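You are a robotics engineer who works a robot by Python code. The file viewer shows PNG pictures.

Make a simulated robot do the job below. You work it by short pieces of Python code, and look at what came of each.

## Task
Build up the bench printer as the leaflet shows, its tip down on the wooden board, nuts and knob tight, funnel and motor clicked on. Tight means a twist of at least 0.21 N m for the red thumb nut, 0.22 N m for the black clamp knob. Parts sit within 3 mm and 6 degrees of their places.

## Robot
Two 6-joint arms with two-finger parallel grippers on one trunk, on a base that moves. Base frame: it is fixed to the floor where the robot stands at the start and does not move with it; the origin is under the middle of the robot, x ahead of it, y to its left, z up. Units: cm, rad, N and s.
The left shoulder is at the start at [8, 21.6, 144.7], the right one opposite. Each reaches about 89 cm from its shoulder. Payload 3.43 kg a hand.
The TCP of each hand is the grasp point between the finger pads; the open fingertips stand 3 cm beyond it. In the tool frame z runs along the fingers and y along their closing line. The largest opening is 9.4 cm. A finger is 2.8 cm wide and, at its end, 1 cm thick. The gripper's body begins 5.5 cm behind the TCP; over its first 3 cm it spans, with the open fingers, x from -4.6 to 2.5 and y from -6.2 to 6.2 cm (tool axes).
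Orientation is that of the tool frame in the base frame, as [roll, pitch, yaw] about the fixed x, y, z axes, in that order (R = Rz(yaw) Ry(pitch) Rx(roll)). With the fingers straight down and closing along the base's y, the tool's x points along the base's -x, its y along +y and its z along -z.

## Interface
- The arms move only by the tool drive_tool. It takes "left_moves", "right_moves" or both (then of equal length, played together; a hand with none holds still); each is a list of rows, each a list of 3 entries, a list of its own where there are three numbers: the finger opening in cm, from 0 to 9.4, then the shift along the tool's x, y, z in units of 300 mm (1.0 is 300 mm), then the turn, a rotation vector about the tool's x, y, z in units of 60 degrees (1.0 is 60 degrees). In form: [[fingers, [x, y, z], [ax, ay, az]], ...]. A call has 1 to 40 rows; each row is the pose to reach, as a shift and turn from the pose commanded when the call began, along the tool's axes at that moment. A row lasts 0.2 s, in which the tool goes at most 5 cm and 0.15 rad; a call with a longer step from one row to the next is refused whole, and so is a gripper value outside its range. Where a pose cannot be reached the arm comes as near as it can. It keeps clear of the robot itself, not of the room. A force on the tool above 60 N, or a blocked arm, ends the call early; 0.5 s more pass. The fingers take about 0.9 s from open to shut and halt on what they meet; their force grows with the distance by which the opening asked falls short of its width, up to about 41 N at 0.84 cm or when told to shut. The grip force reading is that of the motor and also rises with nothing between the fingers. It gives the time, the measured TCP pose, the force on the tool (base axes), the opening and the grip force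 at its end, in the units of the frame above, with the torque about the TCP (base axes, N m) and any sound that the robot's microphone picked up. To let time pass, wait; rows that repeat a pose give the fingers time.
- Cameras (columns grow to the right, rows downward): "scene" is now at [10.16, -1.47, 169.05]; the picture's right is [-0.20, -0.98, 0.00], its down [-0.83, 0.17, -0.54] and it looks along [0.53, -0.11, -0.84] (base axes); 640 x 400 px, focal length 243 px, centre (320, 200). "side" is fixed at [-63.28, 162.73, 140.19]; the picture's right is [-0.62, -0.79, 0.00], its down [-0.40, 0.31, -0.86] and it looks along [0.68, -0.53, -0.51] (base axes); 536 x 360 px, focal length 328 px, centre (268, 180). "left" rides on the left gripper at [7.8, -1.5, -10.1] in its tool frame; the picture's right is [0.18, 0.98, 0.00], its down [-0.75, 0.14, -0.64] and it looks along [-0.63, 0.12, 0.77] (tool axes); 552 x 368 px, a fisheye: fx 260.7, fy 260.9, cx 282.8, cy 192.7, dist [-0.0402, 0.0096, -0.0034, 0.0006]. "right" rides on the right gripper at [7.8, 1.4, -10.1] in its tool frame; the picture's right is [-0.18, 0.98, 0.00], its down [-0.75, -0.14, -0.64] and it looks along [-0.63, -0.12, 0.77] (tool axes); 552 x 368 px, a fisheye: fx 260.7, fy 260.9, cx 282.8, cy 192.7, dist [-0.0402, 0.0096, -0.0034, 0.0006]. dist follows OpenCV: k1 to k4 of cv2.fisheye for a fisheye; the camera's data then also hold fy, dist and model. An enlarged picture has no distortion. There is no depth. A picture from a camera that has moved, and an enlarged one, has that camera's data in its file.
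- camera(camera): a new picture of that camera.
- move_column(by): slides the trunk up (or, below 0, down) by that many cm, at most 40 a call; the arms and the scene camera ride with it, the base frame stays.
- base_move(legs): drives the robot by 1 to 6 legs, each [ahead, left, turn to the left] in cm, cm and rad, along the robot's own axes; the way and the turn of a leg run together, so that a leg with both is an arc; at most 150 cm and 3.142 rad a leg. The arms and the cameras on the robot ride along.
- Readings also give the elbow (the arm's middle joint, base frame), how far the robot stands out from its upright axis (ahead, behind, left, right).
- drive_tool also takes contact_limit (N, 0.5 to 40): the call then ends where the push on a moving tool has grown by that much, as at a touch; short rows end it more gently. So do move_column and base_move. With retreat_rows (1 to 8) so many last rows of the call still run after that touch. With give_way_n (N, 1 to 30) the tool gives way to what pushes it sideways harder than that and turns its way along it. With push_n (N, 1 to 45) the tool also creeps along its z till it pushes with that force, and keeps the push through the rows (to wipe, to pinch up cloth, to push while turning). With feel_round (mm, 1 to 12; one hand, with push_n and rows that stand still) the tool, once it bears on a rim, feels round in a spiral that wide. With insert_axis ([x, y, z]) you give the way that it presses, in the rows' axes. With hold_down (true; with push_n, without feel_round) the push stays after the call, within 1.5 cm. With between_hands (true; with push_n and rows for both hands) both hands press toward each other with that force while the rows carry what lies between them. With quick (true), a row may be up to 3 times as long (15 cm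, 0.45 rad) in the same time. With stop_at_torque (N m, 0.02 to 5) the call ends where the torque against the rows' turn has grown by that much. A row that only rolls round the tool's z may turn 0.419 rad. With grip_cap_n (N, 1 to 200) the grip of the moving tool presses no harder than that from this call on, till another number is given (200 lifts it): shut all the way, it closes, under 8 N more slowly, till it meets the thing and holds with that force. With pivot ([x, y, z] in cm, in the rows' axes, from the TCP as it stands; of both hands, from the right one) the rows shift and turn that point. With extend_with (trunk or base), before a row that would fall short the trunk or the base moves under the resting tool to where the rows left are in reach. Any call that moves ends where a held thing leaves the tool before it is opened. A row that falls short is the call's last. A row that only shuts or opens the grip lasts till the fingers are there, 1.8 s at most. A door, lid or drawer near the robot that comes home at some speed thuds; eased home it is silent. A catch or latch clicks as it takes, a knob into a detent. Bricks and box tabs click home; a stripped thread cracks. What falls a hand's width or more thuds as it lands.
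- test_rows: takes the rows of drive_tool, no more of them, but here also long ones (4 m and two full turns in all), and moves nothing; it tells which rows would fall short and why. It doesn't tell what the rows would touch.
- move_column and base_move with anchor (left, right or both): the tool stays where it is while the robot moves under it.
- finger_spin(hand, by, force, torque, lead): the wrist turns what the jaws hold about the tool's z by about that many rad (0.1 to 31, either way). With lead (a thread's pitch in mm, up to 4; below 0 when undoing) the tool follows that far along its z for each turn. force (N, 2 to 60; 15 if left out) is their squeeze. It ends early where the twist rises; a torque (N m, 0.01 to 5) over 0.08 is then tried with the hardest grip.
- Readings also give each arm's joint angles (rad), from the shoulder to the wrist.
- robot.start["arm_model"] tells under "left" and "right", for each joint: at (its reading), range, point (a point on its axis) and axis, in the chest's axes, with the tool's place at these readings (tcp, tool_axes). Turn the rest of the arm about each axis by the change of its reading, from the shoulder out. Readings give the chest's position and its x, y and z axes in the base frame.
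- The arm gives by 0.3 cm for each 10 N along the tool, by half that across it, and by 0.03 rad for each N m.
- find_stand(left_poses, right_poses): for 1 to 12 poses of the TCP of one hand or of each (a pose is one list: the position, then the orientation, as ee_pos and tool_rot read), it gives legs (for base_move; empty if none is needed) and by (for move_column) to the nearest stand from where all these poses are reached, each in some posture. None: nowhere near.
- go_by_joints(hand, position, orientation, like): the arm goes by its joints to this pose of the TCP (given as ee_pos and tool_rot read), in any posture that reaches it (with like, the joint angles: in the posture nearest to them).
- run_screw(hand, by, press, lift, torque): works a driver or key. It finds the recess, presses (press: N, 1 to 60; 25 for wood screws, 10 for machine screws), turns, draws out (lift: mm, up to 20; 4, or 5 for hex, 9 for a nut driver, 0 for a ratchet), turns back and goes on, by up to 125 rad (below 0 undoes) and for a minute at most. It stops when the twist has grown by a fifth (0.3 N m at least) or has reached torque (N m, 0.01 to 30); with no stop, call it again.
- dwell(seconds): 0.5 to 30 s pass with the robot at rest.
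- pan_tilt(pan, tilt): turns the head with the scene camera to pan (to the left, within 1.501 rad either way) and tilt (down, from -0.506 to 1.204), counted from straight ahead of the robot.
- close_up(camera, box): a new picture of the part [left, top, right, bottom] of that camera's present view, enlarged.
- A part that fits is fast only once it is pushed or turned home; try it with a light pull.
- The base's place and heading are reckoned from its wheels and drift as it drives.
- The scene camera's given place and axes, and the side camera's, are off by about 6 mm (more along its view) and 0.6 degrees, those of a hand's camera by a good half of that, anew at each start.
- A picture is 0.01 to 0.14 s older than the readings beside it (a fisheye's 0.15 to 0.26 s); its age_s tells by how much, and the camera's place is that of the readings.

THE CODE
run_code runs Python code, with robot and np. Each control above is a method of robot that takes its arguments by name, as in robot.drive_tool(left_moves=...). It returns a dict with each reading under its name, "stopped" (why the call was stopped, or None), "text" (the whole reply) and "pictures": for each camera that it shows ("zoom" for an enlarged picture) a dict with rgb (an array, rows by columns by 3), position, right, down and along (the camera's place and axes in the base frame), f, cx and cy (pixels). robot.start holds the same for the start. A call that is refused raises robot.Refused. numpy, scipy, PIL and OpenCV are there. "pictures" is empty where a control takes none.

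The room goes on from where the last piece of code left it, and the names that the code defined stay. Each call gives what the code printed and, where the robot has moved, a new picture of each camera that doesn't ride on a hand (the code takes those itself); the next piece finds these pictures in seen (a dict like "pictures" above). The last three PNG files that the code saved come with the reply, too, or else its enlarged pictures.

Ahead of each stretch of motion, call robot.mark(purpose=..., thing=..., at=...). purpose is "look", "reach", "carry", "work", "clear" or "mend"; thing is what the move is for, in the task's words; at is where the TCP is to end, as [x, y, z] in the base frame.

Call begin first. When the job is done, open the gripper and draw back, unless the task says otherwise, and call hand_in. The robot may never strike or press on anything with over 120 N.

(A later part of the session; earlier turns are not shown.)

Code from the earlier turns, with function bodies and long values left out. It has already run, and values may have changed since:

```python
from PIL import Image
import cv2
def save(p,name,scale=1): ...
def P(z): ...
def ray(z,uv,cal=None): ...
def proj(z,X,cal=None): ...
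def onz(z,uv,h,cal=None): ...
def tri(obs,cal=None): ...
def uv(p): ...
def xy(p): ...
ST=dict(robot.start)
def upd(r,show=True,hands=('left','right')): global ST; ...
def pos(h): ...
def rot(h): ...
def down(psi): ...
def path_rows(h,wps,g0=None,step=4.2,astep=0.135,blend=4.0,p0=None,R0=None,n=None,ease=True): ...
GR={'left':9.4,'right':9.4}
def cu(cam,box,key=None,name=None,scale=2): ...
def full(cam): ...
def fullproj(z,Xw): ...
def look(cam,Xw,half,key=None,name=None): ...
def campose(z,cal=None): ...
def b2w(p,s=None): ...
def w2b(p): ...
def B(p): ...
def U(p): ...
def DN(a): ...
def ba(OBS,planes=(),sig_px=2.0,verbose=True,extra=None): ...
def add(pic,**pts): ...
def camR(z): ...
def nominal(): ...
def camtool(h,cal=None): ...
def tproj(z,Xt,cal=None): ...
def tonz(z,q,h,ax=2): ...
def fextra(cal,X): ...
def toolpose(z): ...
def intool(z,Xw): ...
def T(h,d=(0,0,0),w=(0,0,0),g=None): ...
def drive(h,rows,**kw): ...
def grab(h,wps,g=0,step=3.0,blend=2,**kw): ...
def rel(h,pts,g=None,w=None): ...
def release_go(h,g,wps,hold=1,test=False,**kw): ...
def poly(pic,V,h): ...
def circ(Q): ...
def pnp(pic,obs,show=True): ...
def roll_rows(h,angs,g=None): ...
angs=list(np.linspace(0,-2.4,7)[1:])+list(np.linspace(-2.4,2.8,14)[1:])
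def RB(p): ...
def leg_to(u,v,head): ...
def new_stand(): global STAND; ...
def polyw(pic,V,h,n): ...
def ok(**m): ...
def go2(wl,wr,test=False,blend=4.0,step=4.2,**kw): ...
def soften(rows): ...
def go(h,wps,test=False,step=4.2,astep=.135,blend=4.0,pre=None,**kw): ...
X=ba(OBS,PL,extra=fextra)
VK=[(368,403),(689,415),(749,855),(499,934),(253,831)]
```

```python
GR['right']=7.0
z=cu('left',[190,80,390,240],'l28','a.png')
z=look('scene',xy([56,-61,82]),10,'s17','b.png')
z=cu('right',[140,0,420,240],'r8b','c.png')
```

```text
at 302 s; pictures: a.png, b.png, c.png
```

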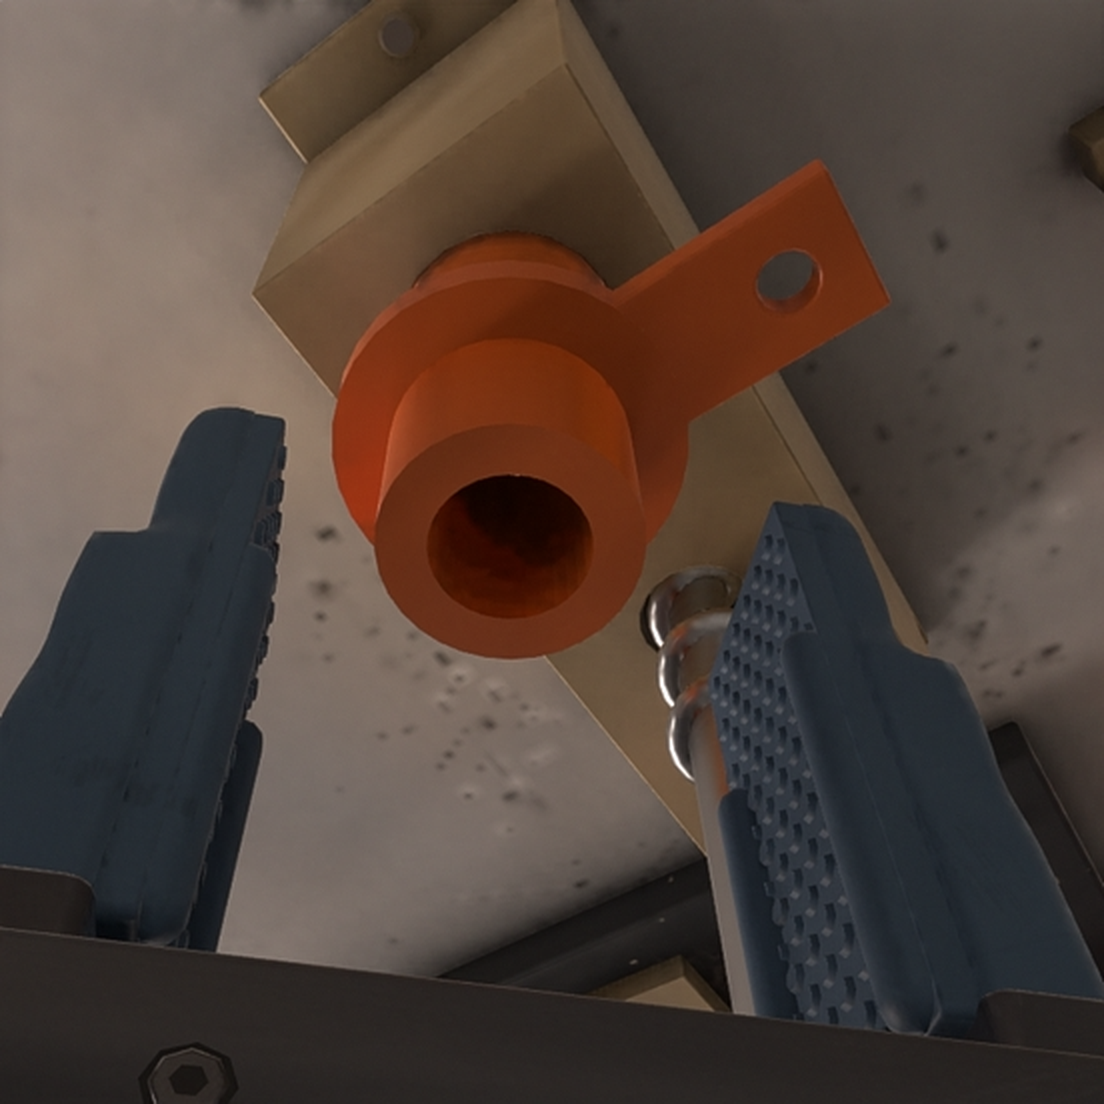

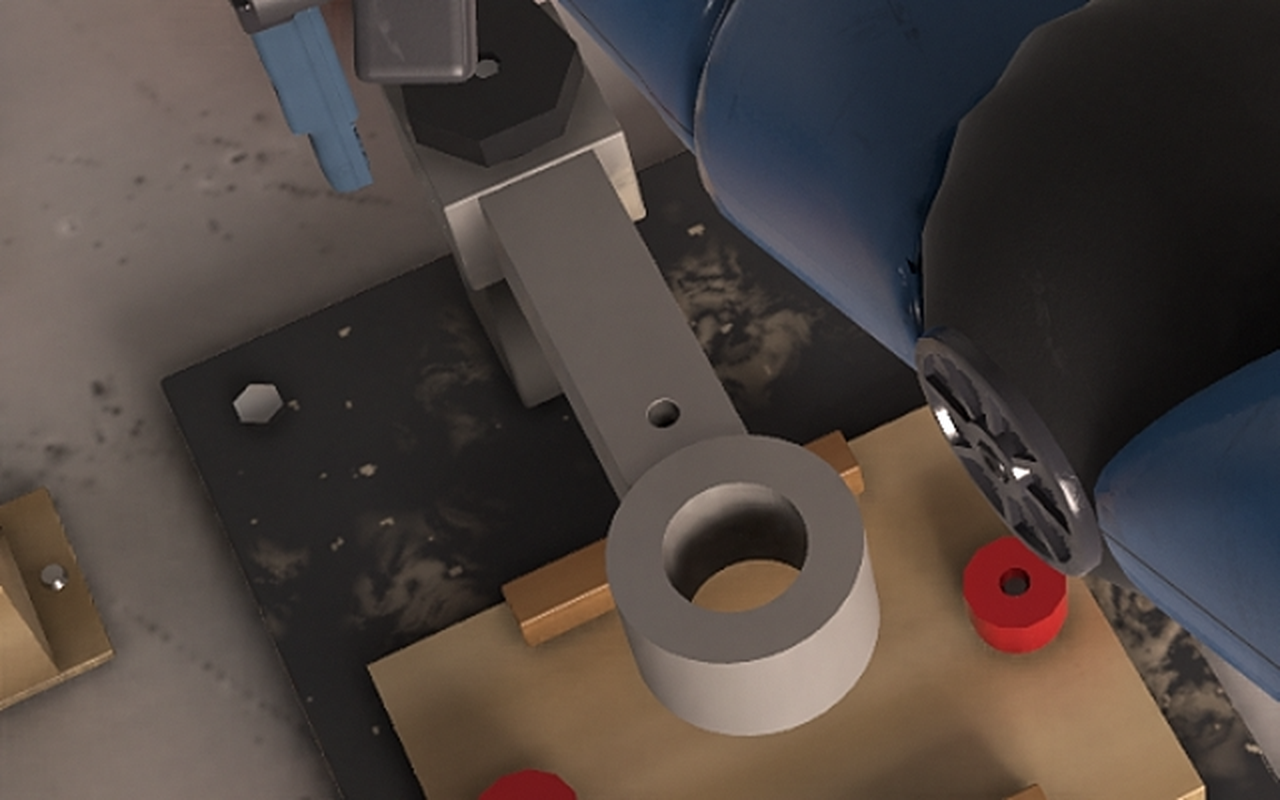

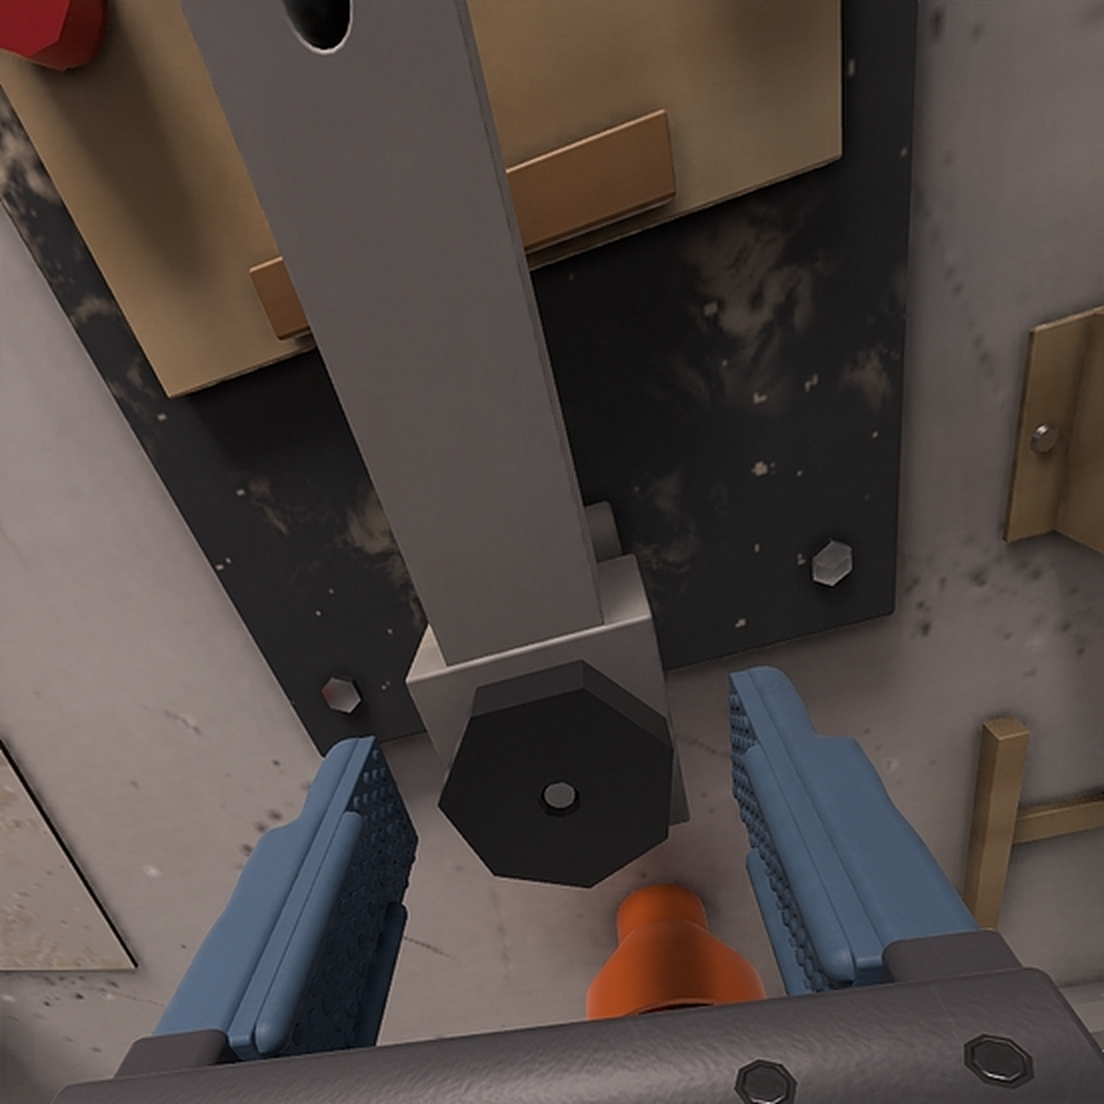

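```python
pnp('l28',dict(barrel=(510,549),ear=(789,282)))
h=intool('l28',X['barrel'])[2]; he=intool('l28',X['ear'])[2]; print(h,he,toolpose('l28')[1].as_euler('xyz'))
print('outer',circ([tonz('l28',q,h) for q in[(373,545),(515,423),(648,543),(507,660)]]),'bore',circ([tonz('l28',q,h) for q in[(427,547),(512,475),(593,546),(508,619)]]))
print('flange',circ([tonz('l28',q,he) for q in[(331,445),(510,276),(690,440),(371,538),(650,540)]]),'ear',circ([tonz('l28',q,he) for q in[(754,288),(793,249),(824,277),(785,315)]]))
pnp('s17',dict(boltL=(257,402),k6=(367,469),k11=(345,331),k5=(696,230),k12=(375,730),bBL=(162,381),pstud=(486,68)))
X['ringP']=onz('s17',(735,547),82.5); X['pinP']=onz('s17',(663,413),82.4); print(uv(X['ringP']),uv(X['pinP']))
print(circ([uv(onz('s17',q,82.5)) for q in[(662,548),(735,482),(807,545),(735,613)]]))
```

```text
view [-0.104 -0.118  0.03 ] [-0.018 -0.    -0.019] res [-0.5 -0.6  0.4  0.8]
3.3651255914295266 5.916540564221835 [-3.141  0.003  1.089]
outer (array([-0.066, -0.017,  3.365]), np.float64(3.428)) bore (array([-0.071, -0.022,  3.365]), np.float64(2.081))
flange (array([-0.041, -0.005,  5.917]), np.float64(4.996)) ear (array([2.967, 3.065, 5.917]), np.float64(0.869))
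view [-0.012  0.006 -0.04 ] [-0.003 -0.01   0.005] res [ 0.1  0.5  0.2  0.6 -0.4 -0.   0.4 -0.6  0.5 -0.5 -0.5 -1.1 -0.3  1.2]
[ 51.174 -61.179  82.5  ] [ 55.494 -61.212  82.4  ]
(array([ 51.186, -61.171,  82.5  ]), np.float64(3.517))
at 302 s; pictures: none, as the robot has not moved
```

```python
pr=U(pos('right'))
b=path_rows('right',[(B([pr[0],pr[1],91]),None,None),(B([56,-80,88.5]),None,None),(B([41,-96,84]),DN(-35),6.5)],blend=4)
n=len(b); a=rel('left',[(-.06*t,-.02*t,2.45*t) for t in np.clip(np.arange(1,n)/(n-2),0,1)])+rel('left',[(-.06,-.02,2.45)],g=0)
a+=[a[-1]]*2; b+=[b[-1]]*2
ok(left_moves=a,right_moves=b)
robot.mark(purpose='reach',thing='orange barrel with the tip',at=T('left',(-.06,-.02,2.45))[0].tolist())
upd(robot.drive_tool(left_moves=a[:-1],right_moves=b[:-1])); GR.update(left=0,right=6.5)
z=cu('left',[190,80,390,240],'l29','a.png')
assert 3.0<ST['left_gripper_width']<3.5
robot.mark(purpose='carry',thing='orange barrel with the tip',at=B([51.18,-61.18,86.4]).tolist())
upd(robot.move_column(by=14.5,contact_limit=15),hands=('left',))
z=cu('left',[190,80,390,240],'l30','b.png')
z=look('side',b2w(pos('left'))-[0,0,8],12,'d20','c.png')
```

```text
clock: 305.5 | left_ee_pos: [72.83, -9.17, 84.87] | left_tool_rot: [-3.136, 0.006, 1.084] | left_contact_force: [0.8, 0.0, -0.1] | left_ft_torque: [0.01, -0.01, -0.02] | left_gripper_width: 3.22 | left_finger_force: 40.7 | right_ee_pos: [67.43, -79.0, 83.98] | right_tool_rot: [-3.139, 0.0, 2.827] | right_contact_force: [-0.1, 1.0, 0.0] | right_ft_torque: [0.03, -0.01, 0.04] | right_gripper_width: 6.43 | right_finger_force: 0.0 | left joints allow a turn about the tool's z of: [0.524, -5.236] | right joints allow a turn about the tool's z of: [2.967, -2.967] | trunk travel left (down, up): [-62.5, 21.5] | robot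 x, y, heading: [17.13, -45.01, -0.004] | chest position: [16.96, -45.17, 129.44] | stops so far: 1
clock: 315.1 | left_ee_pos: [72.88, -9.19, 99.45] | left_tool_rot: [-3.136, 0.006, 1.084] | left_contact_force: [-1.2, 0.9, -1.8] | left_ft_torque: [0.03, 0.0, -0.02] | left_gripper_width: 3.22 | left_finger_force: 40.8 | trunk travel left (down, up): [-77.0, 7.0] | robot x, y, heading: [17.13, -45.01, -0.004] | chest position: [17.05, -45.2, 143.7] | stops so far: 1
at 315 s; pictures: scene, side, a.png, b.png, c.png
```

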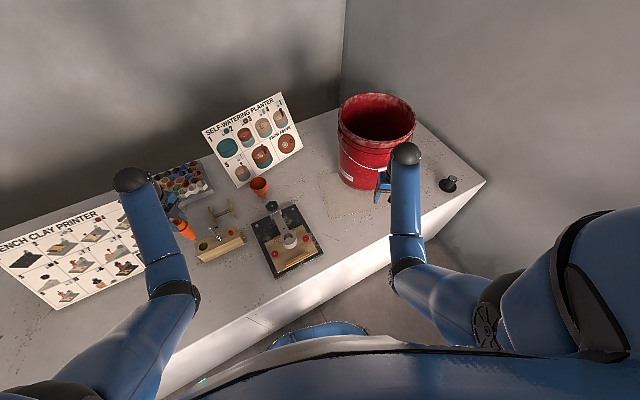

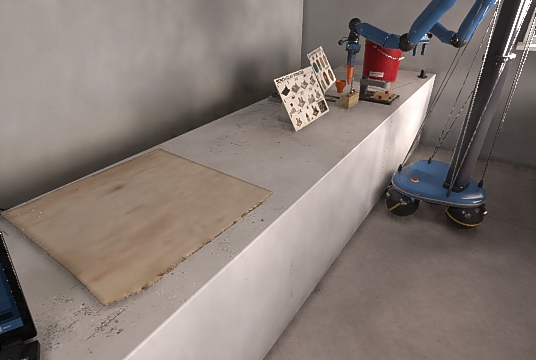

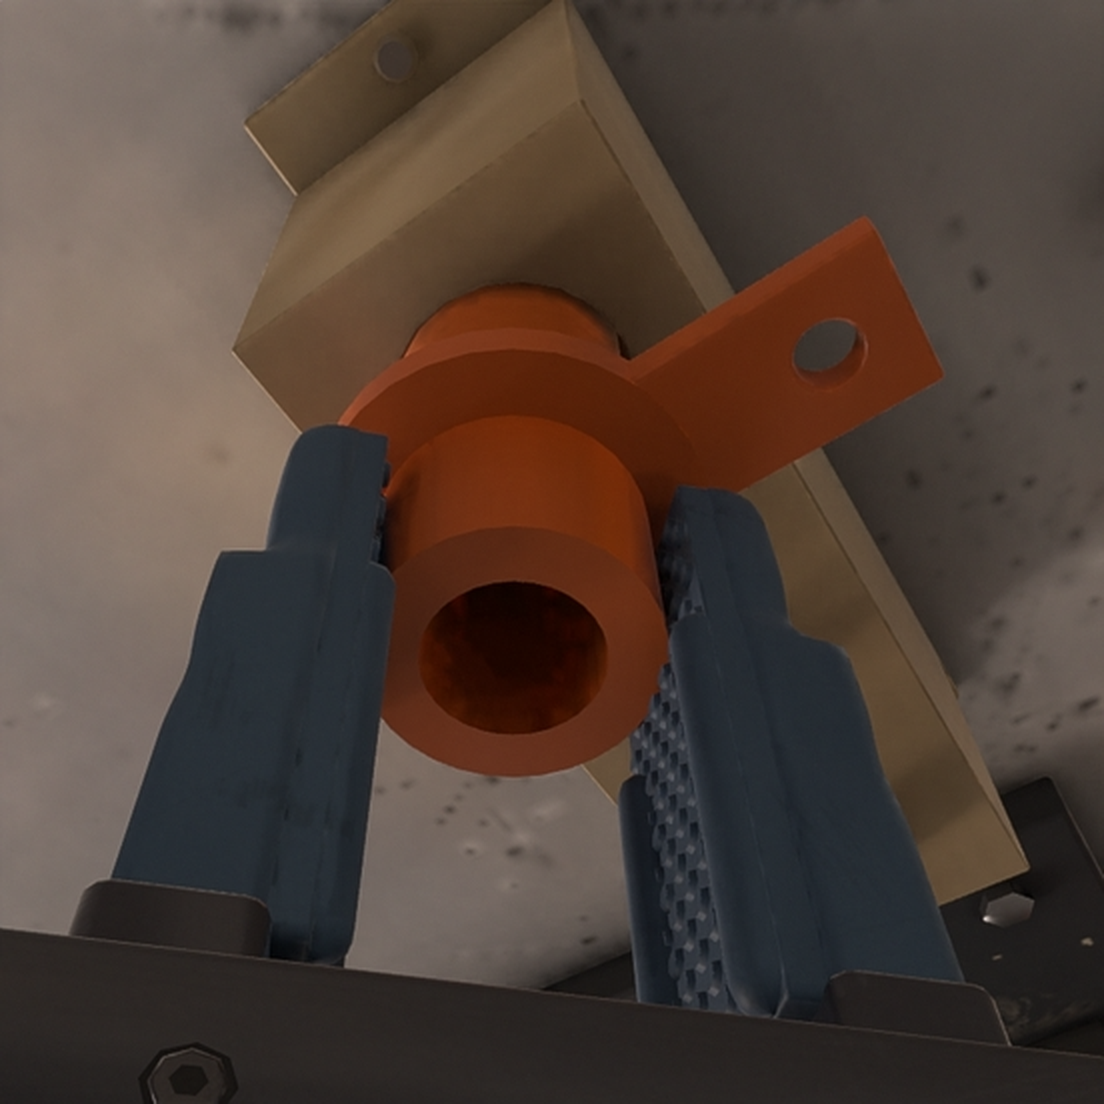

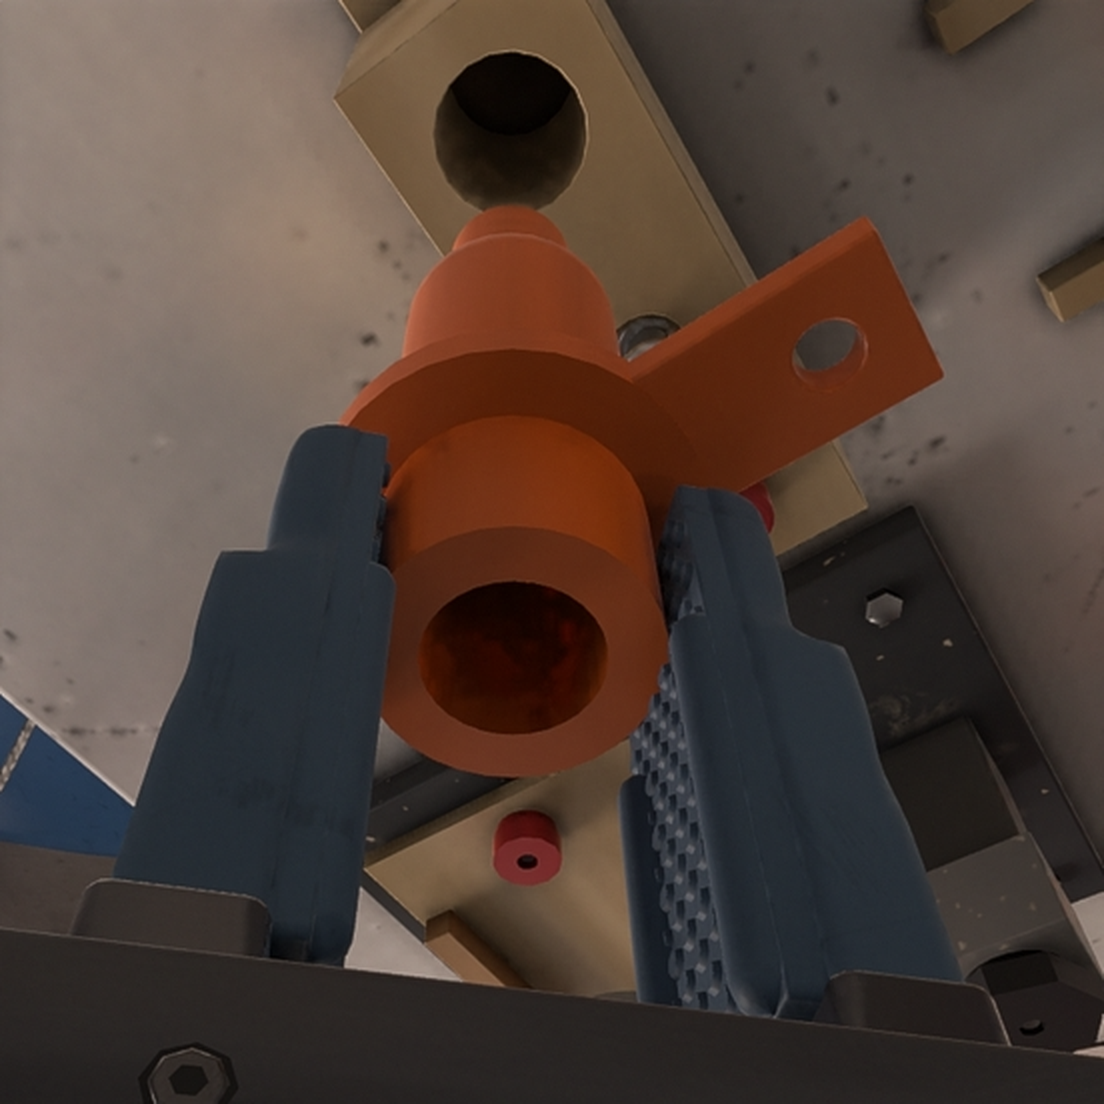

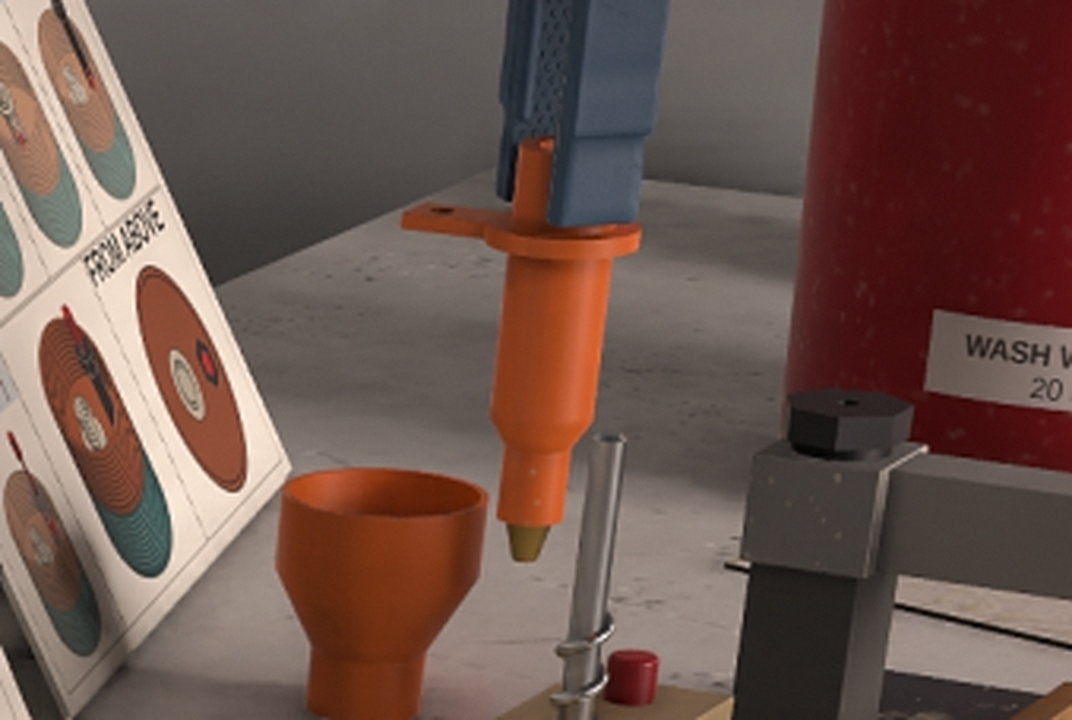

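```python
hb=0.93
cb,D=circ([tonz('l30',q,hb) for q in[(419,657),(515,581),(607,657),(512,734)]]); ce,_=circ([tonz('l30',q,hb+2.55) for q in[(792,362),(835,316),(870,348),(826,391)]]); print(cb,D,ce,np.degrees(np.arctan2(*(ce-cb)[[1,0]])))
print('flange',circ([tonz('l30',q,hb+2.55) for q in[(350,424),(515,349),(634,383),(690,450)]]))
rp=uv(X['ringP'])
robot.mark(purpose='carry',thing='orange barrel with the tip',at=B([rp[0],rp[1],86.4]).tolist())
go('left',[(B([59.5,-34,98.3]),None,None),(B([55.5,-50,98.2]),None,None),(B([rp[0],rp[1],98.2]),None,None),(B([rp[0],rp[1],94]),None,None)],blend=2.0,step=3.6)
z=cu('left',[170,10,420,240],'l31','a.png')
z=look('side',X['ringP']+[0,0,2],12,'d21','b.png')
z=look('scene',X['ringP']+[0,0,2],10,'s18','c.png')
```

```text
[-0.004 -0.01   0.93 ] 2.074 [3.043 3.092 3.48 ] 45.51375132900585
flange (array([ 0.073, -0.021,  3.48 ]), np.float64(4.857))
clock: 318.2 | left_ee_pos: [67.07, -42.69, 93.84] | left_tool_rot: [-3.136, 0.006, 1.084] | left_contact_force: [0.2, -0.5, -1.8] | left_ft_torque: [0.01, -0.02, 0.01] | left_gripper_width: 3.22 | left_finger_force: 40.9 | left joints allow a turn about the tool's z of: [1.222, -4.538] | trunk travel left (down, up): [-77.0, 7.0] | robot x, y, heading: [17.13, -45.01, -0.004] | chest position: [17.02, -45.23, 143.7] | stops so far: 1
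at 318 s; pictures: scene, side, a.png, b.png, c.png
```

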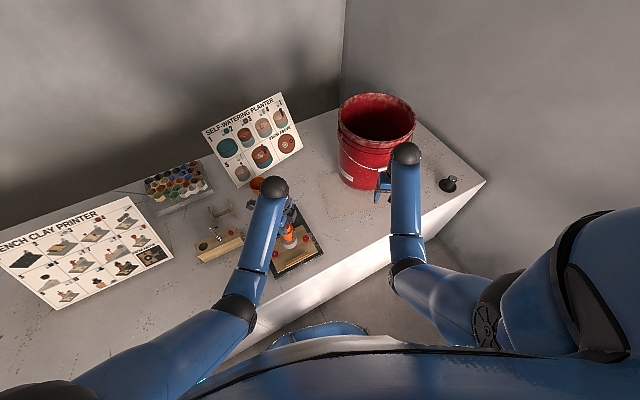

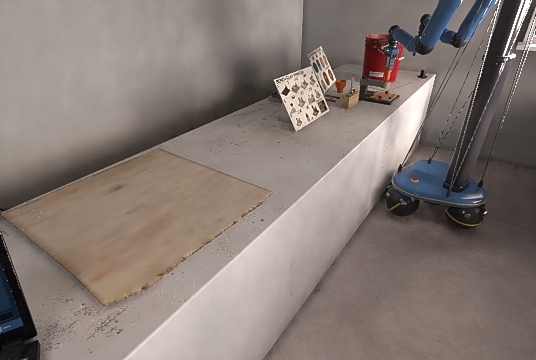

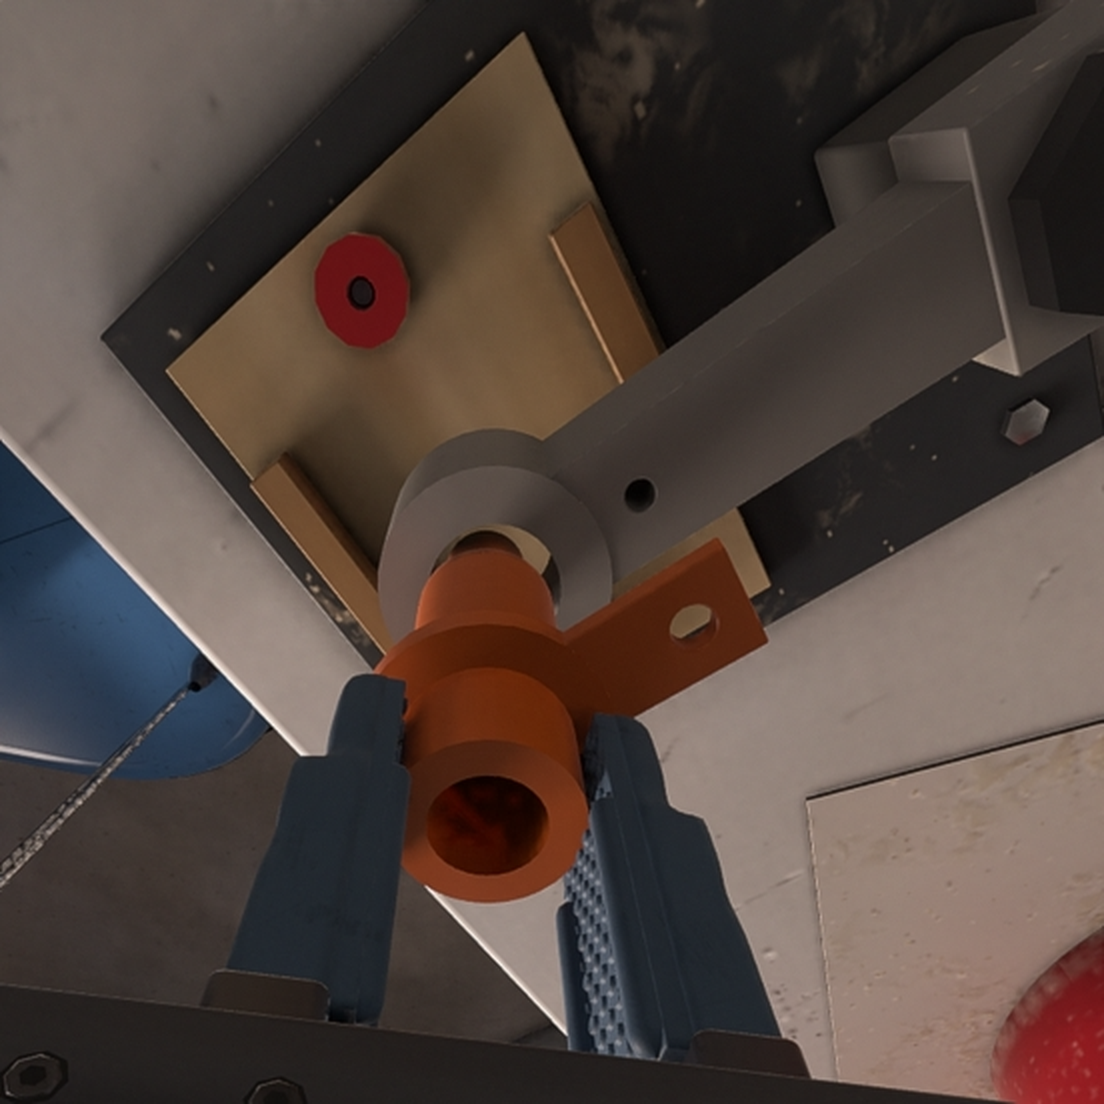

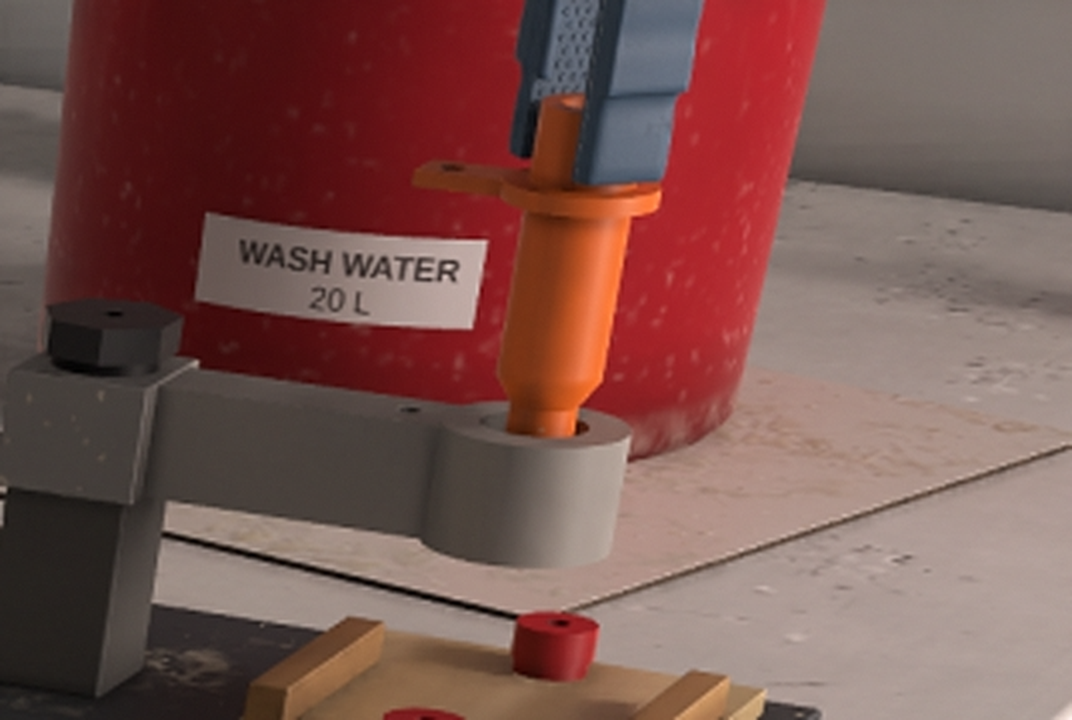

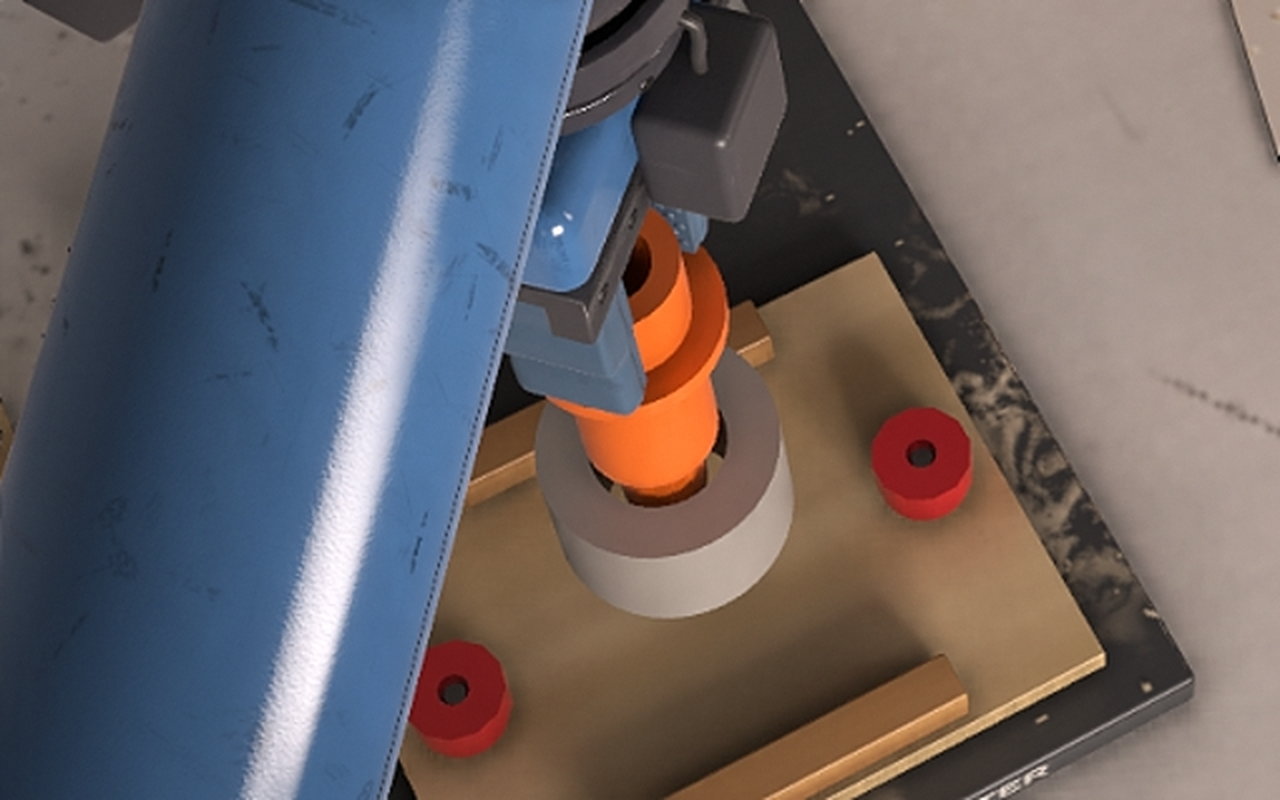

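```python
pnp('l31',dict(studL=(363,292),bFL=(101,337),k9=(174,333),k10=(211,266),k12=(470,55),boltR=(1028,423),mat=(806,799),k5=(954,380),pinP=(640,495)))
print(intool('l31',X['ringP']),intool('l31',X['pinP']),toolpose('l31')[1].as_euler('xyz'),'vertical in tool',toolpose('l31')[1].inv().apply([0,0,-1]))
h=intool('l31',X['ringP'])[2]
print(circ([tonz('l31',q,h) for q in[(378,590),(420,495),(497,465),(575,495),(613,580)]]),circ([tonz('l31',q,h) for q in[(434,567),(460,534),(497,524),(540,541),(562,590)]]),tonz('l31',(640,495),h+.1))
# barrel's lean from its outline in l30
print('y edges',[tonz('l30',q,0,ax=0) for q in[(403,355),(619,355),(411,310),(611,310),(453,248),(566,245)]])
```

```text
view [-0.083  0.153  0.246] [ 0.216 -0.161  0.986] res [  0.7   5.3  -0.6   0.8   1.6   1.5   1.3   2.6   2.5  12.8 -12.7  15.6  -9.4   6.8  18.6 -56.1  -5.3   8.8]
[-0.098  0.145 11.507] [ 2.881  3.274 11.587] [-3.138  0.002  1.106] vertical in tool [0.002 0.004 1.   ]
(array([ 0.048,  0.268, 11.507]), np.float64(6.272)) (array([ 0.053,  0.265, 11.507]), np.float64(3.543)) [ 3.099  3.346 11.607]
y edges [array([ 0.   , -1.697,  8.492]), array([ 0.   ,  1.85 , 10.026]), array([ 0.   , -1.678, 10.34 ]), array([ 0.   ,  1.846, 12.015]), array([ 0.   , -1.078, 13.689]), array([ 0.   ,  1.138, 15.072])]
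at 318 s; pictures: none, as the robot has not moved
```

```python
pnp('l31',dict(studL=(363,292),bFL=(101,337),k9=(174,333),k10=(211,266),k12=(470,55),boltR=(1028,423),mat=(806,799),pinP=(640,495)))
print(intool('l31',X['ringP']),intool('l31',X['pinP']),'vertical in tool',toolpose('l31')[1].inv().apply([0,0,-1]))
h=intool('l31',X['ringP'])[2]
print(circ([tonz('l31',q,h) for q in[(378,590),(420,495),(497,465),(575,495),(613,580)]]),circ([tonz('l31',q,h) for q in[(434,567),(460,534),(497,524),(540,541),(562,590)]]),tonz('l31',(640,495),h+.1))
def overlay(pic,circles,name,tool=True,R=None):
    z=P(pic); im=cv2.resize(np.asarray(z['rgb']).astype(np.uint8),None,fx=2,fy=2,interpolation=cv2.INTER_LANCZOS4); t=np.linspace(0,2*np.pi,73)
    for c,r in circles:
        Q=np.c_[r*np.cos(t),r*np.sin(t),0*t]; Q=(R.apply(Q) if R is not None else Q)+c
        for q in (tproj(z,Q) if tool else proj(z,Q)): cv2.circle(im,(int(round(q[0])),int(round(q[1]))),1,(0,255,0),-1)
    Image.fromarray(im).save(name)
overlay('l30',[([0,0,.93],1.7),([0,0,3.48],1.7),([0,0,3.48],2.5),([0,0,9.7],1.7),([0,0,12.8],1.1)],'a.png')
```

```text
view [-0.042  0.044  0.038] [0.002 0.005 0.036] res [ 0.2 -0.7 -1.2  0.7  1.  -0.  -0.3 -0.5  0.2  0.5 -0.5 -0.4  1.5  0.  -0.4  0.3]
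[ 0.107  0.211 11.334] [ 3.137  3.291 11.398] vertical in tool [0.007 0.005 1.   ]
(array([ 0.112,  0.254, 11.334]), np.float64(6.222)) (array([ 0.117,  0.25 , 11.334]), np.float64(3.515)) [ 3.138  3.307 11.434]
at 318 s; pictures: a.png
```

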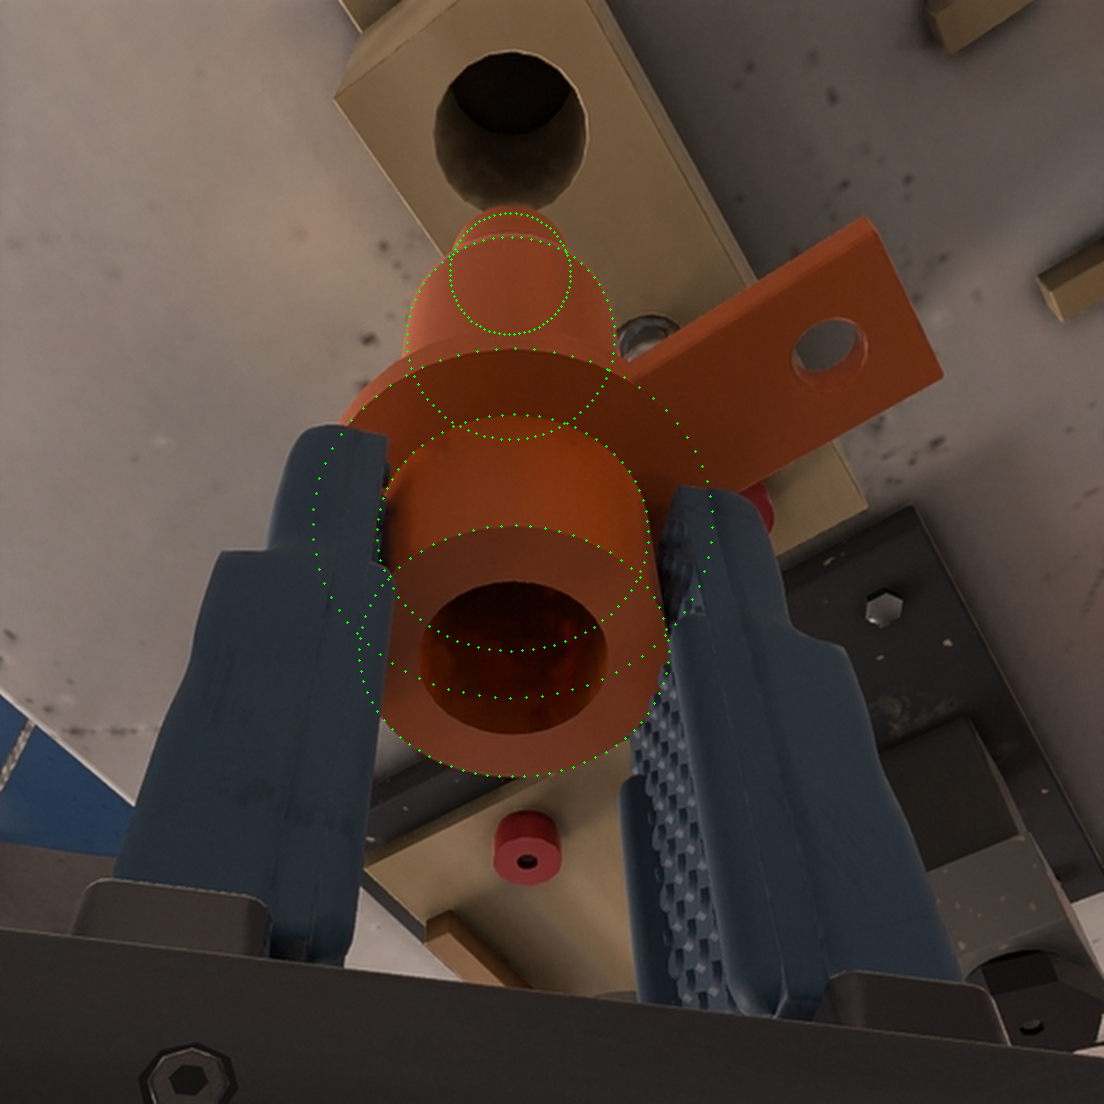

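```python
def line_rows(h,target,vert,ds,tip=(0,0),yaw=0.0,fix=1.0):
    """rows that bring the tool's axis (offset by tip) onto the upright line through target"""
    w=(-vert[1]*fix,vert[0]*fix,yaw)
    return rel(h,[(target[0]-tip[0]-vert[0]*(target[2]-d),target[1]-tip[1]-vert[1]*(target[2]-d),d) for d in ds],w=w)
r=drive('left',line_rows('left',(.11,.24,11.33),(.006,.005),[.4,1,1.6,2.2,3.2,4.2,5.2,6.2,6.8,7.15,7.4,7.65]),contact_limit=7)
z=cu('left',[230,70,390,220],'l32','a.png')
z=look('side',X['ringP']+[0,0,-3],10,'d22','b.png')
```

```text
clock: 322.1 | left_ee_pos: [67.46, -42.68, 86.96] | left_tool_rot: [-3.138, 0.004, 1.084] | left_contact_force: [-2.4, -1.2, -0.8] | left_ft_torque: [-0.13, 0.12, -0.02] | left_gripper_width: 3.22 | left_finger_force: 40.7 | left joints allow a turn about the tool's z of: [1.222, -4.538] | trunk travel left (down, up): [-76.9, 7.1] | robot x, y, heading: [17.14, -45.01, -0.004] | chest position: [17.01, -45.23, 143.69] | stops so far: 1 | stopped in row 12 (left hand): the force on the tool changed by as much as was asked; the commanded pose now lies on the row's line, as far along as the tool got
at 322 s; pictures: scene, side, a.png, b.png
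```

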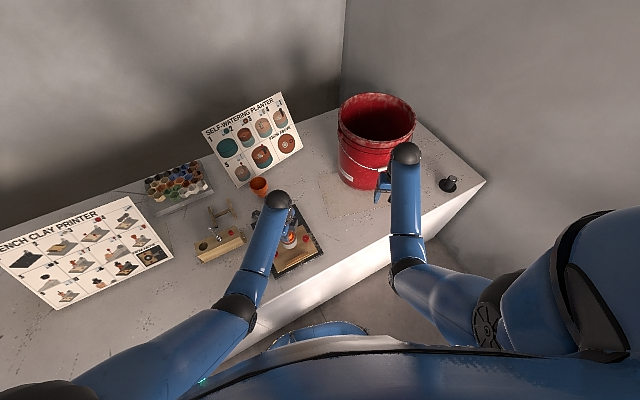

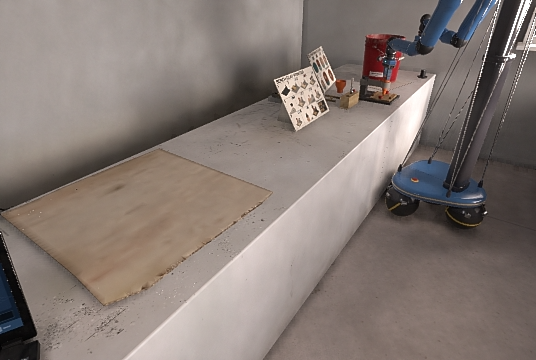

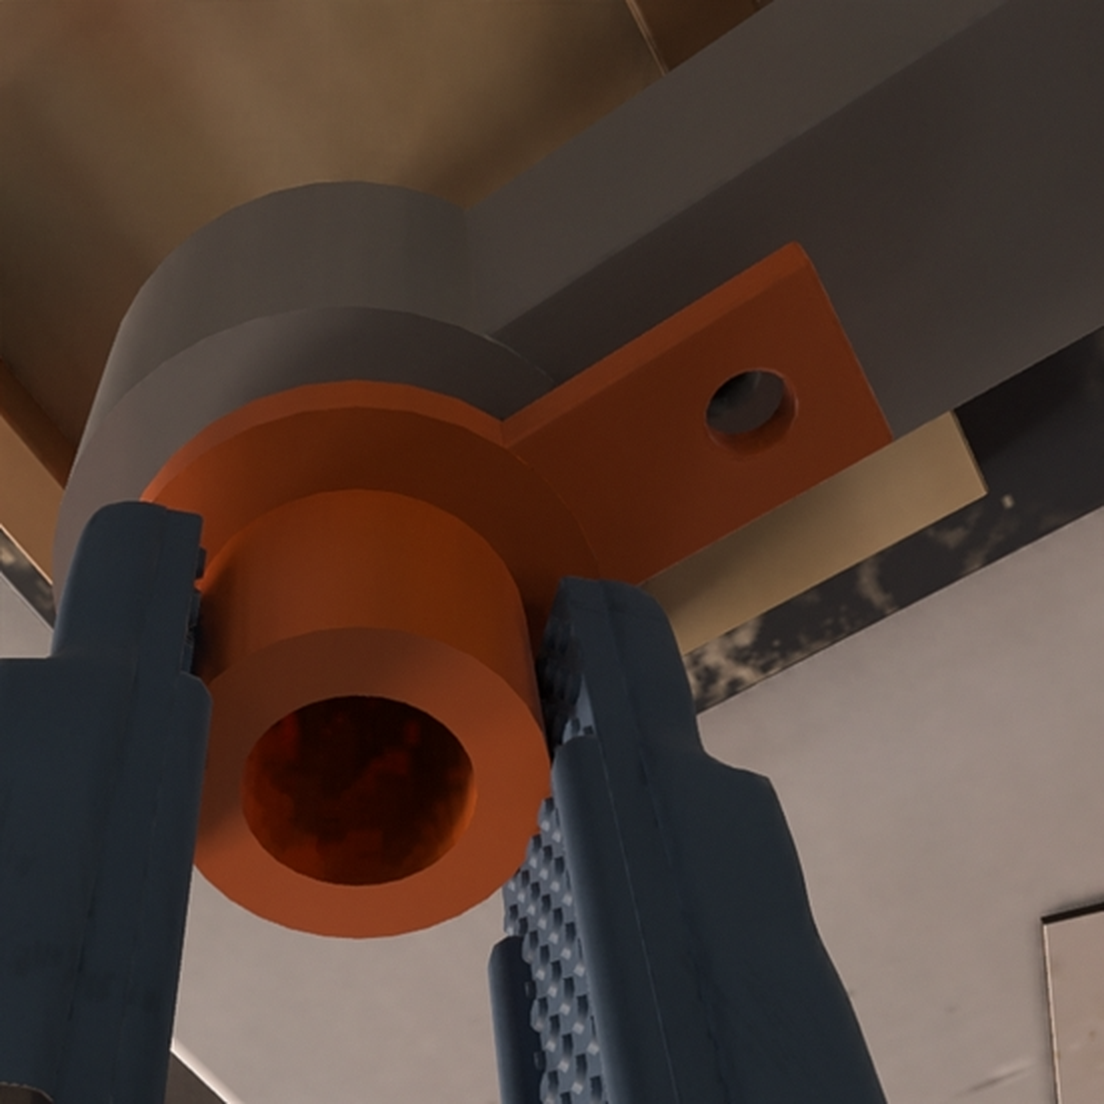

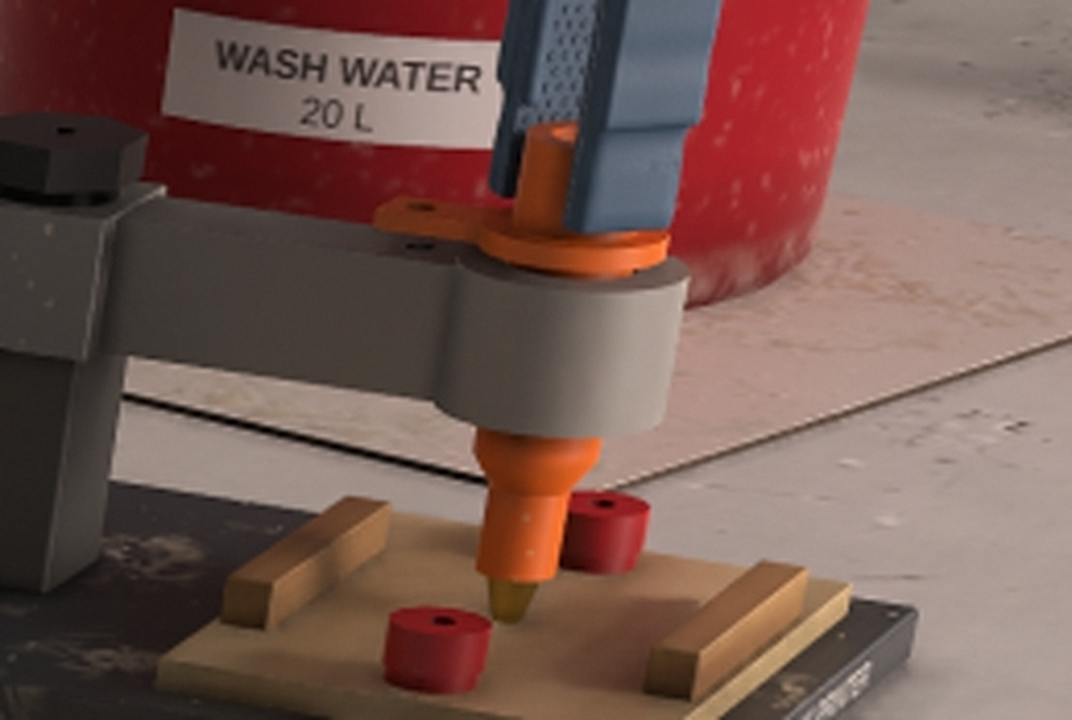

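```python
def zon(pic,q,Xw):
    p,d=ray(pic,q); t=((Xw[:2]-p[:2])@d[:2])/(d[:2]@d[:2]); return p+t*d
print('tip',uv(zon('d22',(507,620),X['ringP'])),'nutL top',uv(zon('d22',(443,621),X['studL'])),'nutR top',uv(zon('d22',(604,503),X['studR'])))
print('board corners',uv(tri({'d22':(160,657),'s18':(0,0)} if False else {'d22':(160,657),'s17':(366,665),'l31':(524,32)})[0]),uv(tri({'d22':(851,583),'s18':(1105,653),'l18b':(139,487)})[0]))
print('free tip',uv(zon('d20',(524,559),X['barrel'])))
z=cu('left',[310,100,365,150],'l33','a.png')
z=look('side',xy([51.18,-61.18,73]),4,'d23','b.png')
z=look('scene',xy([51.18,-61.18,76]),6,'s19','c.png')
print(proj('d23',xy([51.18,-61.18,72.42])),proj('s19',xy([51.18,-61.18,72.42])))
```

```text
tip [ 51.276 -61.152  72.491] nutL top [ 51.132 -54.168  74.204] nutR top [ 51.004 -68.196  74.223]
board corners [ 58.24  -52.196  72.523] [ 44.145 -70.05   72.527]
free tip [ 66.391 -30.777  84.981]
[550.766 394.672] [677.055 514.135]
at 322 s; pictures: a.png, b.png, c.png
```

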